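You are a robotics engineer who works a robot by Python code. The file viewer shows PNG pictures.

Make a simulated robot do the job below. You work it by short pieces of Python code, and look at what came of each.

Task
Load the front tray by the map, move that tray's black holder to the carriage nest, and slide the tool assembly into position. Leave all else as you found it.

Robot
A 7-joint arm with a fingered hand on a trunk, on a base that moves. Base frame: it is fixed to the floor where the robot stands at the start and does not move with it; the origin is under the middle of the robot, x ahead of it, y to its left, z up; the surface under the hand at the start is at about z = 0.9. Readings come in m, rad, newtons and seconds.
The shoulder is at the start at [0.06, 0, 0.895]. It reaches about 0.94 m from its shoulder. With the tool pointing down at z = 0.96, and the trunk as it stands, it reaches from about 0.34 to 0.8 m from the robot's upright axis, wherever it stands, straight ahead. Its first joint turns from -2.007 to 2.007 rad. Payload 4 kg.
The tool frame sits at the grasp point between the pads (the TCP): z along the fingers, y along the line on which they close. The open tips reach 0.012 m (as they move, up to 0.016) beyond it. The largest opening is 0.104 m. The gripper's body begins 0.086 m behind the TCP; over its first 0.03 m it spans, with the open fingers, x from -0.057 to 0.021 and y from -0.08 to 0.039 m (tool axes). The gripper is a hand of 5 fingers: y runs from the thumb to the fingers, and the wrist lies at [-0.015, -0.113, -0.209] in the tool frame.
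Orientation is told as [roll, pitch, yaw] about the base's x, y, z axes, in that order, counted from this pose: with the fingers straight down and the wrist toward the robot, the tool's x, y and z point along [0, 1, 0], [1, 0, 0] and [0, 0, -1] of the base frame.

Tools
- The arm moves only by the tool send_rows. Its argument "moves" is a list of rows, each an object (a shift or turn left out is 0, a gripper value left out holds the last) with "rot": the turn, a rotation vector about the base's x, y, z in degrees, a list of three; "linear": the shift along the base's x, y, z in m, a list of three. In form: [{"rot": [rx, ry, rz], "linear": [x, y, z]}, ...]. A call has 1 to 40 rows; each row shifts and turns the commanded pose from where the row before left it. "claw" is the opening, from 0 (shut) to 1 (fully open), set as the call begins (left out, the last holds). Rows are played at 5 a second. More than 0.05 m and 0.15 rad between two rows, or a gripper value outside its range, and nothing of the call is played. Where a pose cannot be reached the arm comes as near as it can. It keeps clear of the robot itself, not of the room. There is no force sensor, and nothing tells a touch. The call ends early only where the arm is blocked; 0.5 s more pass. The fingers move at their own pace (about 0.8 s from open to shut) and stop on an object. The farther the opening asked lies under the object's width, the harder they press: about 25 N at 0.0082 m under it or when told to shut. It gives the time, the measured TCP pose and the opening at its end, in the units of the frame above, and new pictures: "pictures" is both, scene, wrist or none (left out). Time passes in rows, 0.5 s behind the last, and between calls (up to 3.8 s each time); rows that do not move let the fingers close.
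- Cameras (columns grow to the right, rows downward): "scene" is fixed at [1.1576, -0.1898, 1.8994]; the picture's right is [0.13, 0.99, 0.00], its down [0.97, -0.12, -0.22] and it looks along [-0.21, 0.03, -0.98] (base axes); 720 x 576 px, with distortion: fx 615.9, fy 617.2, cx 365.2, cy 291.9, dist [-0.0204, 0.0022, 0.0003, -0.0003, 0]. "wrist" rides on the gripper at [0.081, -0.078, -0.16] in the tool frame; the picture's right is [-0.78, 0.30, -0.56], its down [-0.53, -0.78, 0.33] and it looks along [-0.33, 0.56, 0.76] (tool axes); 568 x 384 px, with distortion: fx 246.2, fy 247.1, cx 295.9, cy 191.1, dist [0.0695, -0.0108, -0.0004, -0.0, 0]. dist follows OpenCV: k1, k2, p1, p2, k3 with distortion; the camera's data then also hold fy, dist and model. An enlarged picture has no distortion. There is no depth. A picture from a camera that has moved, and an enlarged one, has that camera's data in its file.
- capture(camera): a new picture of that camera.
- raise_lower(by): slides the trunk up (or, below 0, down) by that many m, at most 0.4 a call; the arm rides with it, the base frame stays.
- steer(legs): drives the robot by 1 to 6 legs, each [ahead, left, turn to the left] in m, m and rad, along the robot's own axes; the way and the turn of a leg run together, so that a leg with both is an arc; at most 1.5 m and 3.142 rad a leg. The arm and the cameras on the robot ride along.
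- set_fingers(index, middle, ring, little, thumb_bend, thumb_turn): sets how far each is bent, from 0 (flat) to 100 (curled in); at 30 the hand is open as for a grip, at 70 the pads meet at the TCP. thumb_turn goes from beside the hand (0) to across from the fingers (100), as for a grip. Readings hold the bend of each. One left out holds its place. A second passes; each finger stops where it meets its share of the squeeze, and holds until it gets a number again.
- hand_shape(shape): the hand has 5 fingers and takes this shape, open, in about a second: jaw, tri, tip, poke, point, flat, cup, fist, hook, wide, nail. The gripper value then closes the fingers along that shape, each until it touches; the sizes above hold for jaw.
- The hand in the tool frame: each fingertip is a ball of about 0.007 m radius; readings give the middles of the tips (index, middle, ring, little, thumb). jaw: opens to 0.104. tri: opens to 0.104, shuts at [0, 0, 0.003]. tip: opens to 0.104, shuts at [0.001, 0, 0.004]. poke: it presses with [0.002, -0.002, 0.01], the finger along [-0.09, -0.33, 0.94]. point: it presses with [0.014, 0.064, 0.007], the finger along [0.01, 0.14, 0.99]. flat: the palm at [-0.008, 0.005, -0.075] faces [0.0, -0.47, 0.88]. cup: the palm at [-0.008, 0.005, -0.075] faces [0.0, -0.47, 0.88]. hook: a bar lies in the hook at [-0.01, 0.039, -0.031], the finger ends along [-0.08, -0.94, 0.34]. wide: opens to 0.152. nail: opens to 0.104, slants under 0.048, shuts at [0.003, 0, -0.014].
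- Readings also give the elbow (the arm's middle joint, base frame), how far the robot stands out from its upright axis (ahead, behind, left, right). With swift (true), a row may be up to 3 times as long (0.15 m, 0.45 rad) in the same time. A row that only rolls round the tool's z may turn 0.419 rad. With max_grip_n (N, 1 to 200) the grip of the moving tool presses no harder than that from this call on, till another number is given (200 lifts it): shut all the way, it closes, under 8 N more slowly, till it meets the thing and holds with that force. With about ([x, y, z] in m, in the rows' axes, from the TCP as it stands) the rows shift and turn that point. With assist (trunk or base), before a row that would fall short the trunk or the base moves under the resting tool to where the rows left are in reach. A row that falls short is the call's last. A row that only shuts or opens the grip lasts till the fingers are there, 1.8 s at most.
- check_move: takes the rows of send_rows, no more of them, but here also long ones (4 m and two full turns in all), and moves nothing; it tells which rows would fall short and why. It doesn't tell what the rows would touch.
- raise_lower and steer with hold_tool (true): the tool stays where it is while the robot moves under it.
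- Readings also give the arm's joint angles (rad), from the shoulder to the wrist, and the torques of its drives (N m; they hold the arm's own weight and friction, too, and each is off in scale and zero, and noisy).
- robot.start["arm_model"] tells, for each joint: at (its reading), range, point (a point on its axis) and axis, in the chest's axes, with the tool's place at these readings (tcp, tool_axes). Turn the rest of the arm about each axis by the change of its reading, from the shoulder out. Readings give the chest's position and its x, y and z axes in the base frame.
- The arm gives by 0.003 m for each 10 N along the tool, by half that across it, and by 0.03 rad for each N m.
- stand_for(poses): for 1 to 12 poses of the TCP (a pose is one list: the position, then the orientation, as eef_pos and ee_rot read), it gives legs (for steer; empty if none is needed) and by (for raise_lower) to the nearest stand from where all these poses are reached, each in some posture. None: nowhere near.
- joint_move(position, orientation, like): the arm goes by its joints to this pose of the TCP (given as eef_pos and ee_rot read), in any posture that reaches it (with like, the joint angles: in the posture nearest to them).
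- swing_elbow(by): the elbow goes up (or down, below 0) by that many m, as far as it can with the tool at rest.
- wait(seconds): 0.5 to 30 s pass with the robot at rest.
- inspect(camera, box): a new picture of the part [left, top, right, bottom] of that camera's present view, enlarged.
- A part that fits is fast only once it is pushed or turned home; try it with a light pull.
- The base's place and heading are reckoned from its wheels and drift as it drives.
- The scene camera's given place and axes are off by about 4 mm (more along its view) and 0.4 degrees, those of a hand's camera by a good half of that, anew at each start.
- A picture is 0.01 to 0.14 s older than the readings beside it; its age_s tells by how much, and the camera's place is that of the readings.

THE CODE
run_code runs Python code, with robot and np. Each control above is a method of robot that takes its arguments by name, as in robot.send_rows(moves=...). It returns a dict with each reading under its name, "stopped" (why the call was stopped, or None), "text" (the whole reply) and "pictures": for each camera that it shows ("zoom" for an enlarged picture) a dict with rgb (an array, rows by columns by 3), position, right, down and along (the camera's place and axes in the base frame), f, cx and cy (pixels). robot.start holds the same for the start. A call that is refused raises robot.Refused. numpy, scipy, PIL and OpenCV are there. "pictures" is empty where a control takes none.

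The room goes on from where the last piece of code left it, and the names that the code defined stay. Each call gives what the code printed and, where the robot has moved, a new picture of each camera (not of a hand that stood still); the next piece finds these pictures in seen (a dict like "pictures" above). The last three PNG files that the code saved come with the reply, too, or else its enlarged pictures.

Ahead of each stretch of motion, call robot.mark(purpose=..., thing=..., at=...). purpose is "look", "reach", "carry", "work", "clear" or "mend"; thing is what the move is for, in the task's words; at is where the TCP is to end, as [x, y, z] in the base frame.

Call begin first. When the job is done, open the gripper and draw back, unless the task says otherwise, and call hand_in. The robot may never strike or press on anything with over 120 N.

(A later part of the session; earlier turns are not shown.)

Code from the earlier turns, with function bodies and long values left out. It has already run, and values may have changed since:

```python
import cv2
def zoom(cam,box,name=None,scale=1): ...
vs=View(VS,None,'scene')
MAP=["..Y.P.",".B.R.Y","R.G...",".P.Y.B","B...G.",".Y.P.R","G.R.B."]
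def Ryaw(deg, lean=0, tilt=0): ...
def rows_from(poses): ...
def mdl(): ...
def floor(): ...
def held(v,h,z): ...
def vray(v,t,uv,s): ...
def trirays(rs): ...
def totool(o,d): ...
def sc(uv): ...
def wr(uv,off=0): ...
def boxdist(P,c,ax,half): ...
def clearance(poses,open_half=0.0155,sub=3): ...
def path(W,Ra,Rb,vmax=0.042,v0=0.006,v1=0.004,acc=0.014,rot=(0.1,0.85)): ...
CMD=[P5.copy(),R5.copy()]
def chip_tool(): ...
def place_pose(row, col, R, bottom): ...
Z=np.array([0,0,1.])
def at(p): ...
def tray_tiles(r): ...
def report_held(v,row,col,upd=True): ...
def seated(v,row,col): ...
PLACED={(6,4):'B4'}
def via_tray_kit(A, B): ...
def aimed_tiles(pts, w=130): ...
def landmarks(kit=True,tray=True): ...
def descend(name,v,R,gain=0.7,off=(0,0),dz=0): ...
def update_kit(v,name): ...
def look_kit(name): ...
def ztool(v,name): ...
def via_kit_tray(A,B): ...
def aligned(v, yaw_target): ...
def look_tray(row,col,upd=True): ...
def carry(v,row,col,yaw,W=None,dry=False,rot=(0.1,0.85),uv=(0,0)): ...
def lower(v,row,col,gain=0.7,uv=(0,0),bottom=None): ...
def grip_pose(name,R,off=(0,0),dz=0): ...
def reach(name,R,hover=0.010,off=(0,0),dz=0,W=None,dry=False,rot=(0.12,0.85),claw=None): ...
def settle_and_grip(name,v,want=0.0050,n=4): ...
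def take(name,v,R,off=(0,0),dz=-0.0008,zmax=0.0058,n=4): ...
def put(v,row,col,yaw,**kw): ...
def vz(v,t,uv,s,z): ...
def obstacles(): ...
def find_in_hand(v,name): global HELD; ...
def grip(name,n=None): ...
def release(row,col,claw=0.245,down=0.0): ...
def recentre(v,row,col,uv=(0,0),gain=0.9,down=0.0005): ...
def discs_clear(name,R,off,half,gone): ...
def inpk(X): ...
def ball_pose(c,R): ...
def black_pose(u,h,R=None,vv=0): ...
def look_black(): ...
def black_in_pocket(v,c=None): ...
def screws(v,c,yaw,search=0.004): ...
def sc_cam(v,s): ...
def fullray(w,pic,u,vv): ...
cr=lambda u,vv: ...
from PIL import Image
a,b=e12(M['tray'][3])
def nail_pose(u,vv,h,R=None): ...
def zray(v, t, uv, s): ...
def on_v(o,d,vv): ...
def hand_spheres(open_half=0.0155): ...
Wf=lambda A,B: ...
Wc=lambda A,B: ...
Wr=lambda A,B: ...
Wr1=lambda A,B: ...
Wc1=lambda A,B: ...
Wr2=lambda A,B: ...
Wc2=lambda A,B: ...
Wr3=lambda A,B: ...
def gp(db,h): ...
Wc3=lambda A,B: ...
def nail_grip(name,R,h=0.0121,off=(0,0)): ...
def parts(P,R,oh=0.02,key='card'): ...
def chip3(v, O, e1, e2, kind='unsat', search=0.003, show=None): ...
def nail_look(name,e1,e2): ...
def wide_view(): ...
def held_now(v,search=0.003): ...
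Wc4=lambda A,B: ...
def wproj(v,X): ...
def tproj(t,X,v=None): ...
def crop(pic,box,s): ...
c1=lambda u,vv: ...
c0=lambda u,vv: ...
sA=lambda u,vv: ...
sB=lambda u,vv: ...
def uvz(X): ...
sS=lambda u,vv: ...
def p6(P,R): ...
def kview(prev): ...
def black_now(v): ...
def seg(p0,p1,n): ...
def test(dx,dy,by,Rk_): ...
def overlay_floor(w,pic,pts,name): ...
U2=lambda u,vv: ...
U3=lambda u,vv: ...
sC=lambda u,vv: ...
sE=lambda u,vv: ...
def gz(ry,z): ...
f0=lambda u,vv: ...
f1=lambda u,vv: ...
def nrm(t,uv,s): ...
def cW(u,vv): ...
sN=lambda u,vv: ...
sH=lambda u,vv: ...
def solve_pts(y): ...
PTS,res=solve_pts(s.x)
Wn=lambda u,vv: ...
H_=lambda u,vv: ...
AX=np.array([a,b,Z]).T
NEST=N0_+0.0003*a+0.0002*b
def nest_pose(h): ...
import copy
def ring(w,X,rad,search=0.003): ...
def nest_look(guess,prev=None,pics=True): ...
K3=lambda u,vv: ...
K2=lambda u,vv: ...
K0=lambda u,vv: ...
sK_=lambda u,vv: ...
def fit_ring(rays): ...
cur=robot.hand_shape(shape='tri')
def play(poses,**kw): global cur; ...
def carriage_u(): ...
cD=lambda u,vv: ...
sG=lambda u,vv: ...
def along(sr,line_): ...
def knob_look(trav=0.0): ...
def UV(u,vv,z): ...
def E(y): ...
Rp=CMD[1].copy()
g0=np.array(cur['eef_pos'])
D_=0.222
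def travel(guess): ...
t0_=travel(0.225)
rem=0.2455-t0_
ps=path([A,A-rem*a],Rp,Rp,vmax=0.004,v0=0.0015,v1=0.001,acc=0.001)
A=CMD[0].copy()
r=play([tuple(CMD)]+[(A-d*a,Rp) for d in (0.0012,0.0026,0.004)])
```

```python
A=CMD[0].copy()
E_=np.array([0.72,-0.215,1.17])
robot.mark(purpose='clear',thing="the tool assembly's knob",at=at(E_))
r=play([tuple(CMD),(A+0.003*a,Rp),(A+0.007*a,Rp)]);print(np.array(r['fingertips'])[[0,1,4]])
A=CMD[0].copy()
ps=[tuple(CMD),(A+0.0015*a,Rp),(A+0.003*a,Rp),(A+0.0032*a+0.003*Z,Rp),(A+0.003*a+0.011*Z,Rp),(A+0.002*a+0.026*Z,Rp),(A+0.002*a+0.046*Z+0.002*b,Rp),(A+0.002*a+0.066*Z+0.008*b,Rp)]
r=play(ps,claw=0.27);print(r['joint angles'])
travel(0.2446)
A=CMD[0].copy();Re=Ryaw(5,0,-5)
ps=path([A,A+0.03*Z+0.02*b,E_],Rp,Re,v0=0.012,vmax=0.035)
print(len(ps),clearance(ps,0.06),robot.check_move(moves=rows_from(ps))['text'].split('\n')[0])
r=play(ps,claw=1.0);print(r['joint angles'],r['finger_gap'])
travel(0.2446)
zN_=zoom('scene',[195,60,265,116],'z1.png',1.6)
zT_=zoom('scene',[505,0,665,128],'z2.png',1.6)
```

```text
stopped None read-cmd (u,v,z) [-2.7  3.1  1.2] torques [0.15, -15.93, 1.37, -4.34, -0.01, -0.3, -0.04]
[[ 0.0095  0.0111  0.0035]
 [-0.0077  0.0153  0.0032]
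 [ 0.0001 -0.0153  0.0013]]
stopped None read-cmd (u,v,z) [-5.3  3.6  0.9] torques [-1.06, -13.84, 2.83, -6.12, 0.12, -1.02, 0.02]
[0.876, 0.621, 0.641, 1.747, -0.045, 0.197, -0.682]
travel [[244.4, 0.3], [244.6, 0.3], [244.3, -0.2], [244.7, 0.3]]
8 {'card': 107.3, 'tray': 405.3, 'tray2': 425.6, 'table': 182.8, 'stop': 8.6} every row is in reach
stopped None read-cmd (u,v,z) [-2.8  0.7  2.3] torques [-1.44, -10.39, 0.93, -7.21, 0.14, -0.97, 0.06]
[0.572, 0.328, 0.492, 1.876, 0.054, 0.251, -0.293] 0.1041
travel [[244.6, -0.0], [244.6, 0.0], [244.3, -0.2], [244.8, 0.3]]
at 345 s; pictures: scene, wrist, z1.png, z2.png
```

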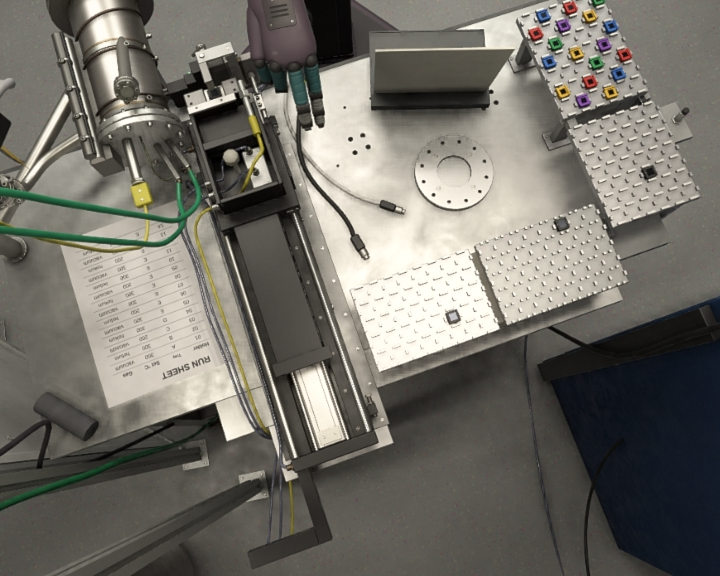

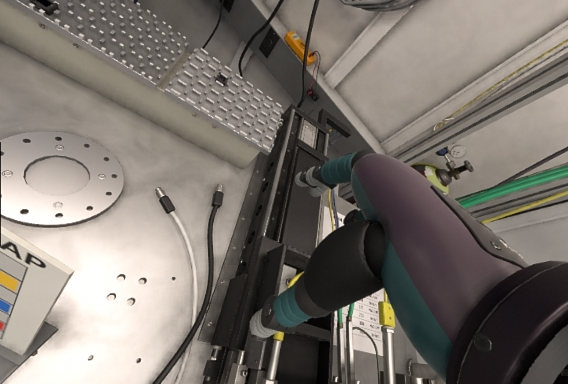

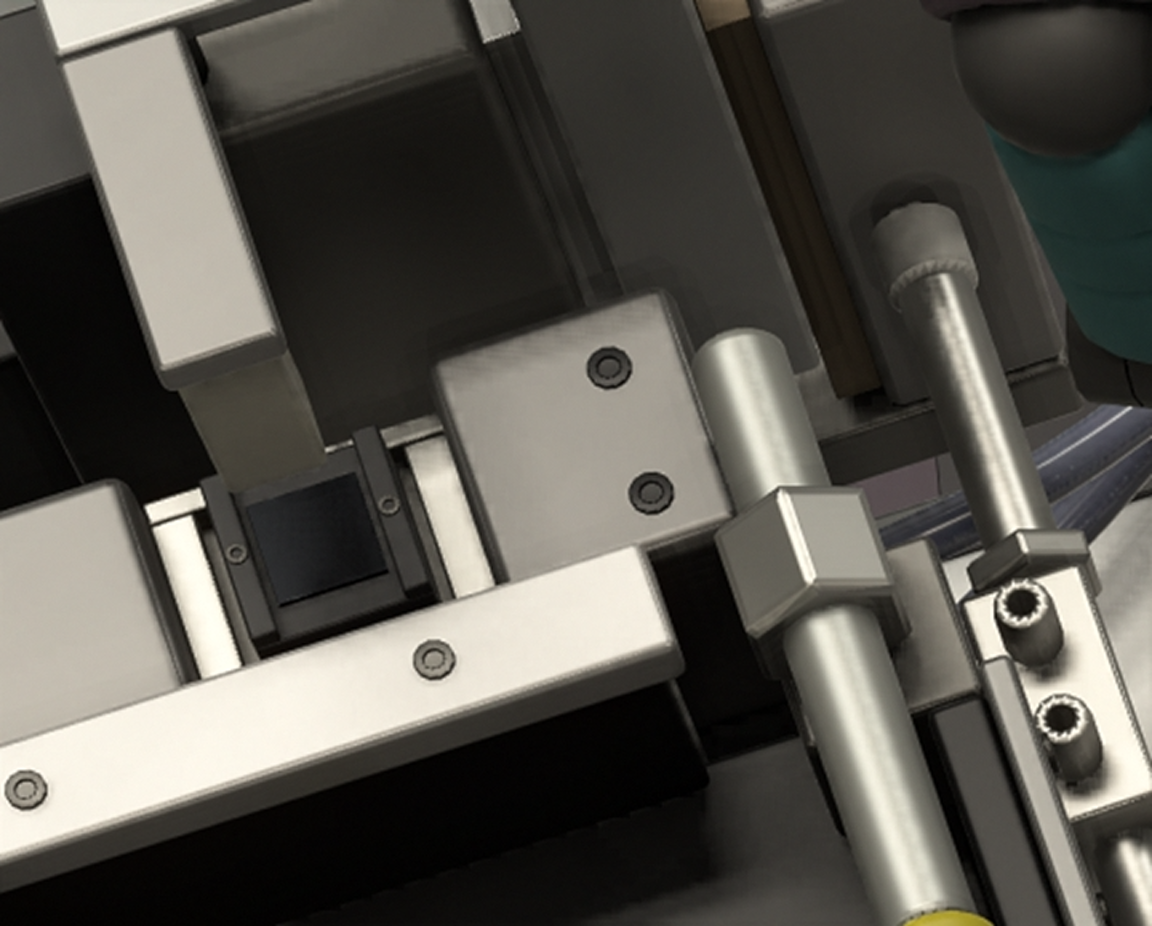

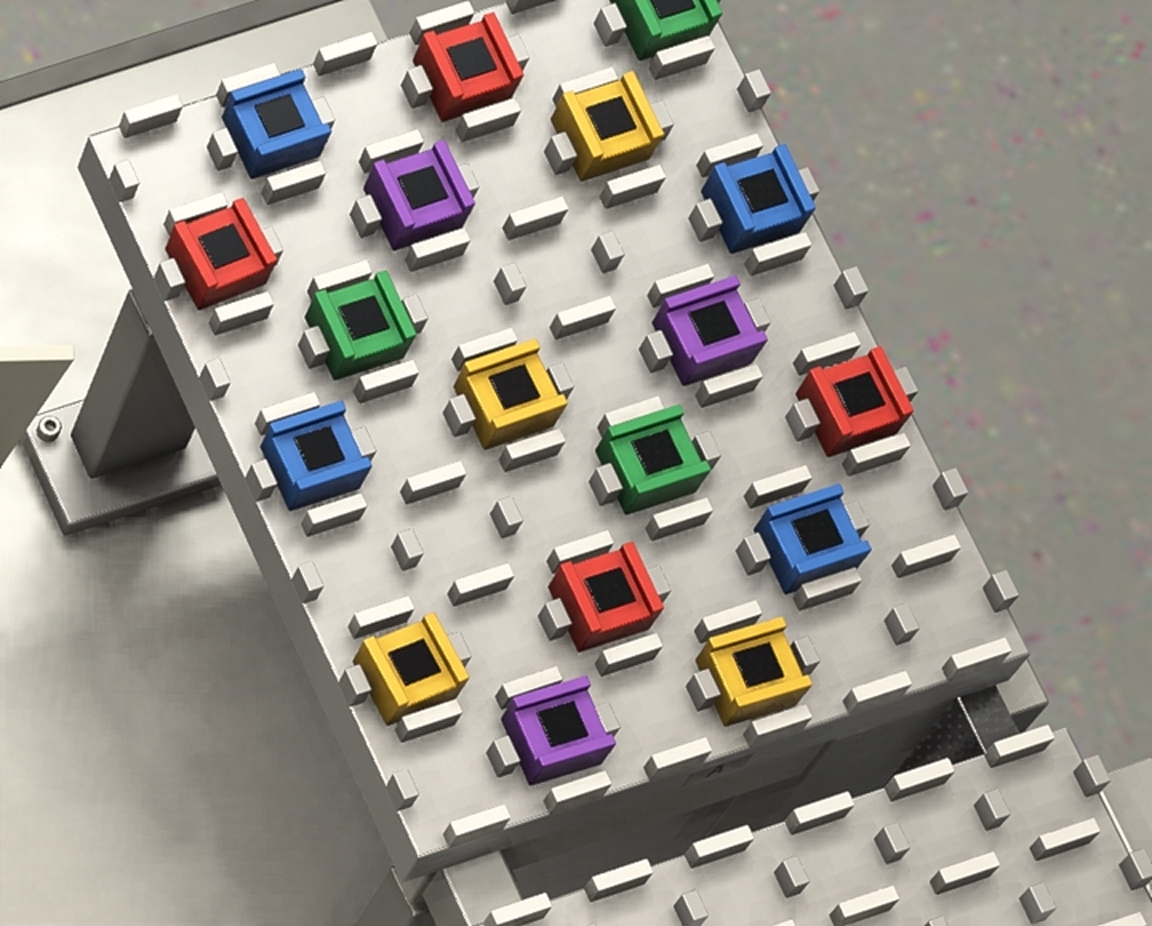

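```python
sv=copy.copy(vs);sv.t=[zoom('scene',b_) for b_ in ([510,0,600,72],[565,0,655,72],[520,45,610,117],[570,40,660,112])]
for (row,col),nm in sorted(PLACED.items()):
    s=seated(sv,row,col);print(row,col,nm[0],MAP[row][col],s)
sv.t=[zN_]
print('black',[((ring(sv,NEST-0.2446*a+sg*0.0076*b+0.0094*Z,0.0009,0.0018)-(NEST-0.2446*a))@AX*1e3).round(2) for sg in (-1,1)])
now=robot.capture(camera='scene')['pictures']['scene']['rgb'].astype(np.uint8);first=robot.start['pictures']['scene']['rgb'].astype(np.uint8)
d=np.abs(cv2.GaussianBlur(now,(0,0),1).astype(int)-cv2.GaussianBlur(first,(0,0),1).astype(int)).max(2)
Image.fromarray(np.hstack([first,np.dstack([np.clip(d*4,0,255).astype(np.uint8)]*3)])).save('z1.png')
print(len(PLACED),cur['finger_gap'],cur['eef_pos'])
```

```text
0 2 Y Y [ 0.53 -1.   -1.91  9.1   9.22]
0 4 P P [-0.81  0.8  -1.6   9.1   9.19]
1 1 B B [1.99 0.59 0.01 9.12 9.25]
1 3 R R [-0.4  -0.34 -0.11  9.11  9.2 ]
1 5 Y Y [1.46 0.09 3.67 9.1  9.2 ]
2 0 R R [ 0.73 -0.62  0.73  9.12  9.29]
2 2 G G [-1.21 -0.87 -0.36  9.14  9.25]
3 1 P P [0.33 0.22 0.49 9.16 9.27]
3 3 Y Y [-0.03 -0.28  1.02  9.15  9.21]
3 5 B B [-0.44  0.81 -0.21  9.18  9.2 ]
4 0 B B [ 0.15  0.13 -0.77  9.19  9.28]
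4 4 G G [-0.49 -1.15 -0.07  9.2   9.21]
5 1 Y Y [-1.7  -0.53 -0.09  9.17  9.24]
5 3 P P [0.37 0.27 0.67 9.21 9.24]
5 5 R R [-0.92  0.37  3.7   9.21  9.22]
6 0 G G None
6 2 R R [ 0.44 -0.26 -0.2   9.24  9.23]
6 4 B B [-0.64  1.03  0.6   9.26  9.23]
black [array([-0.55, -7.3 ,  9.4 ]), array([-0.55,  7.9 ,  9.4 ])]
18 0.1041 [0.7171, -0.2149, 1.1723]
at 345 s; pictures: z1.png
```

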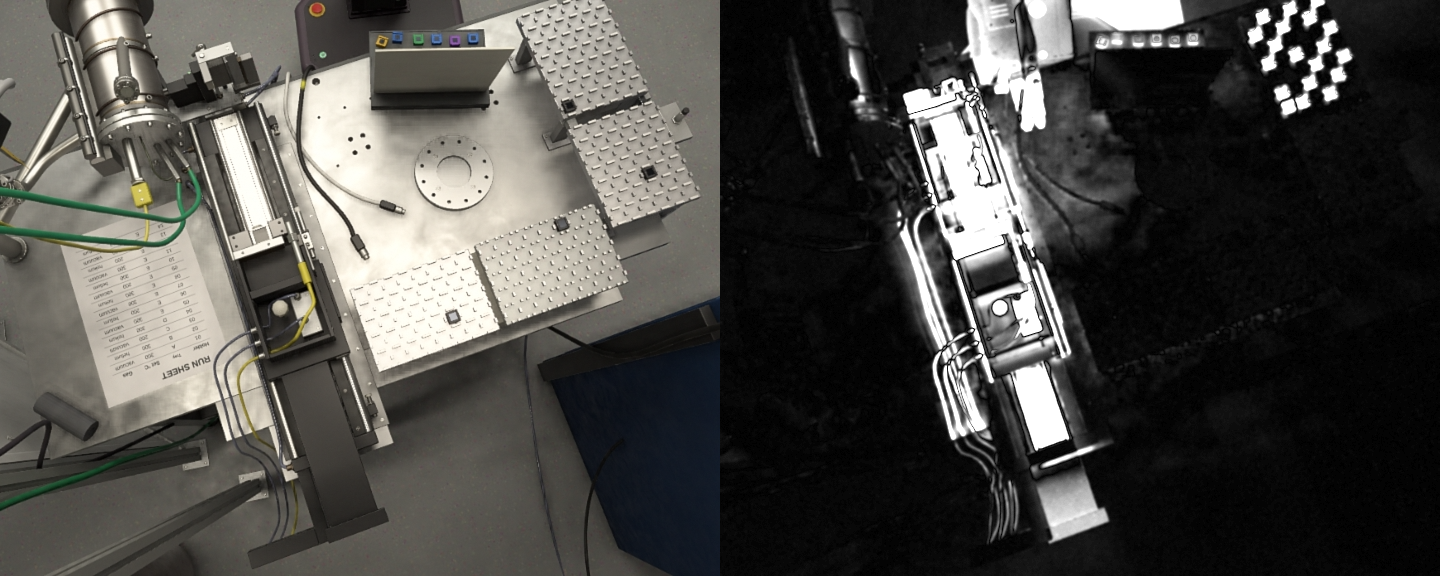

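Request:
hand_in()

```text
Handed in.
```

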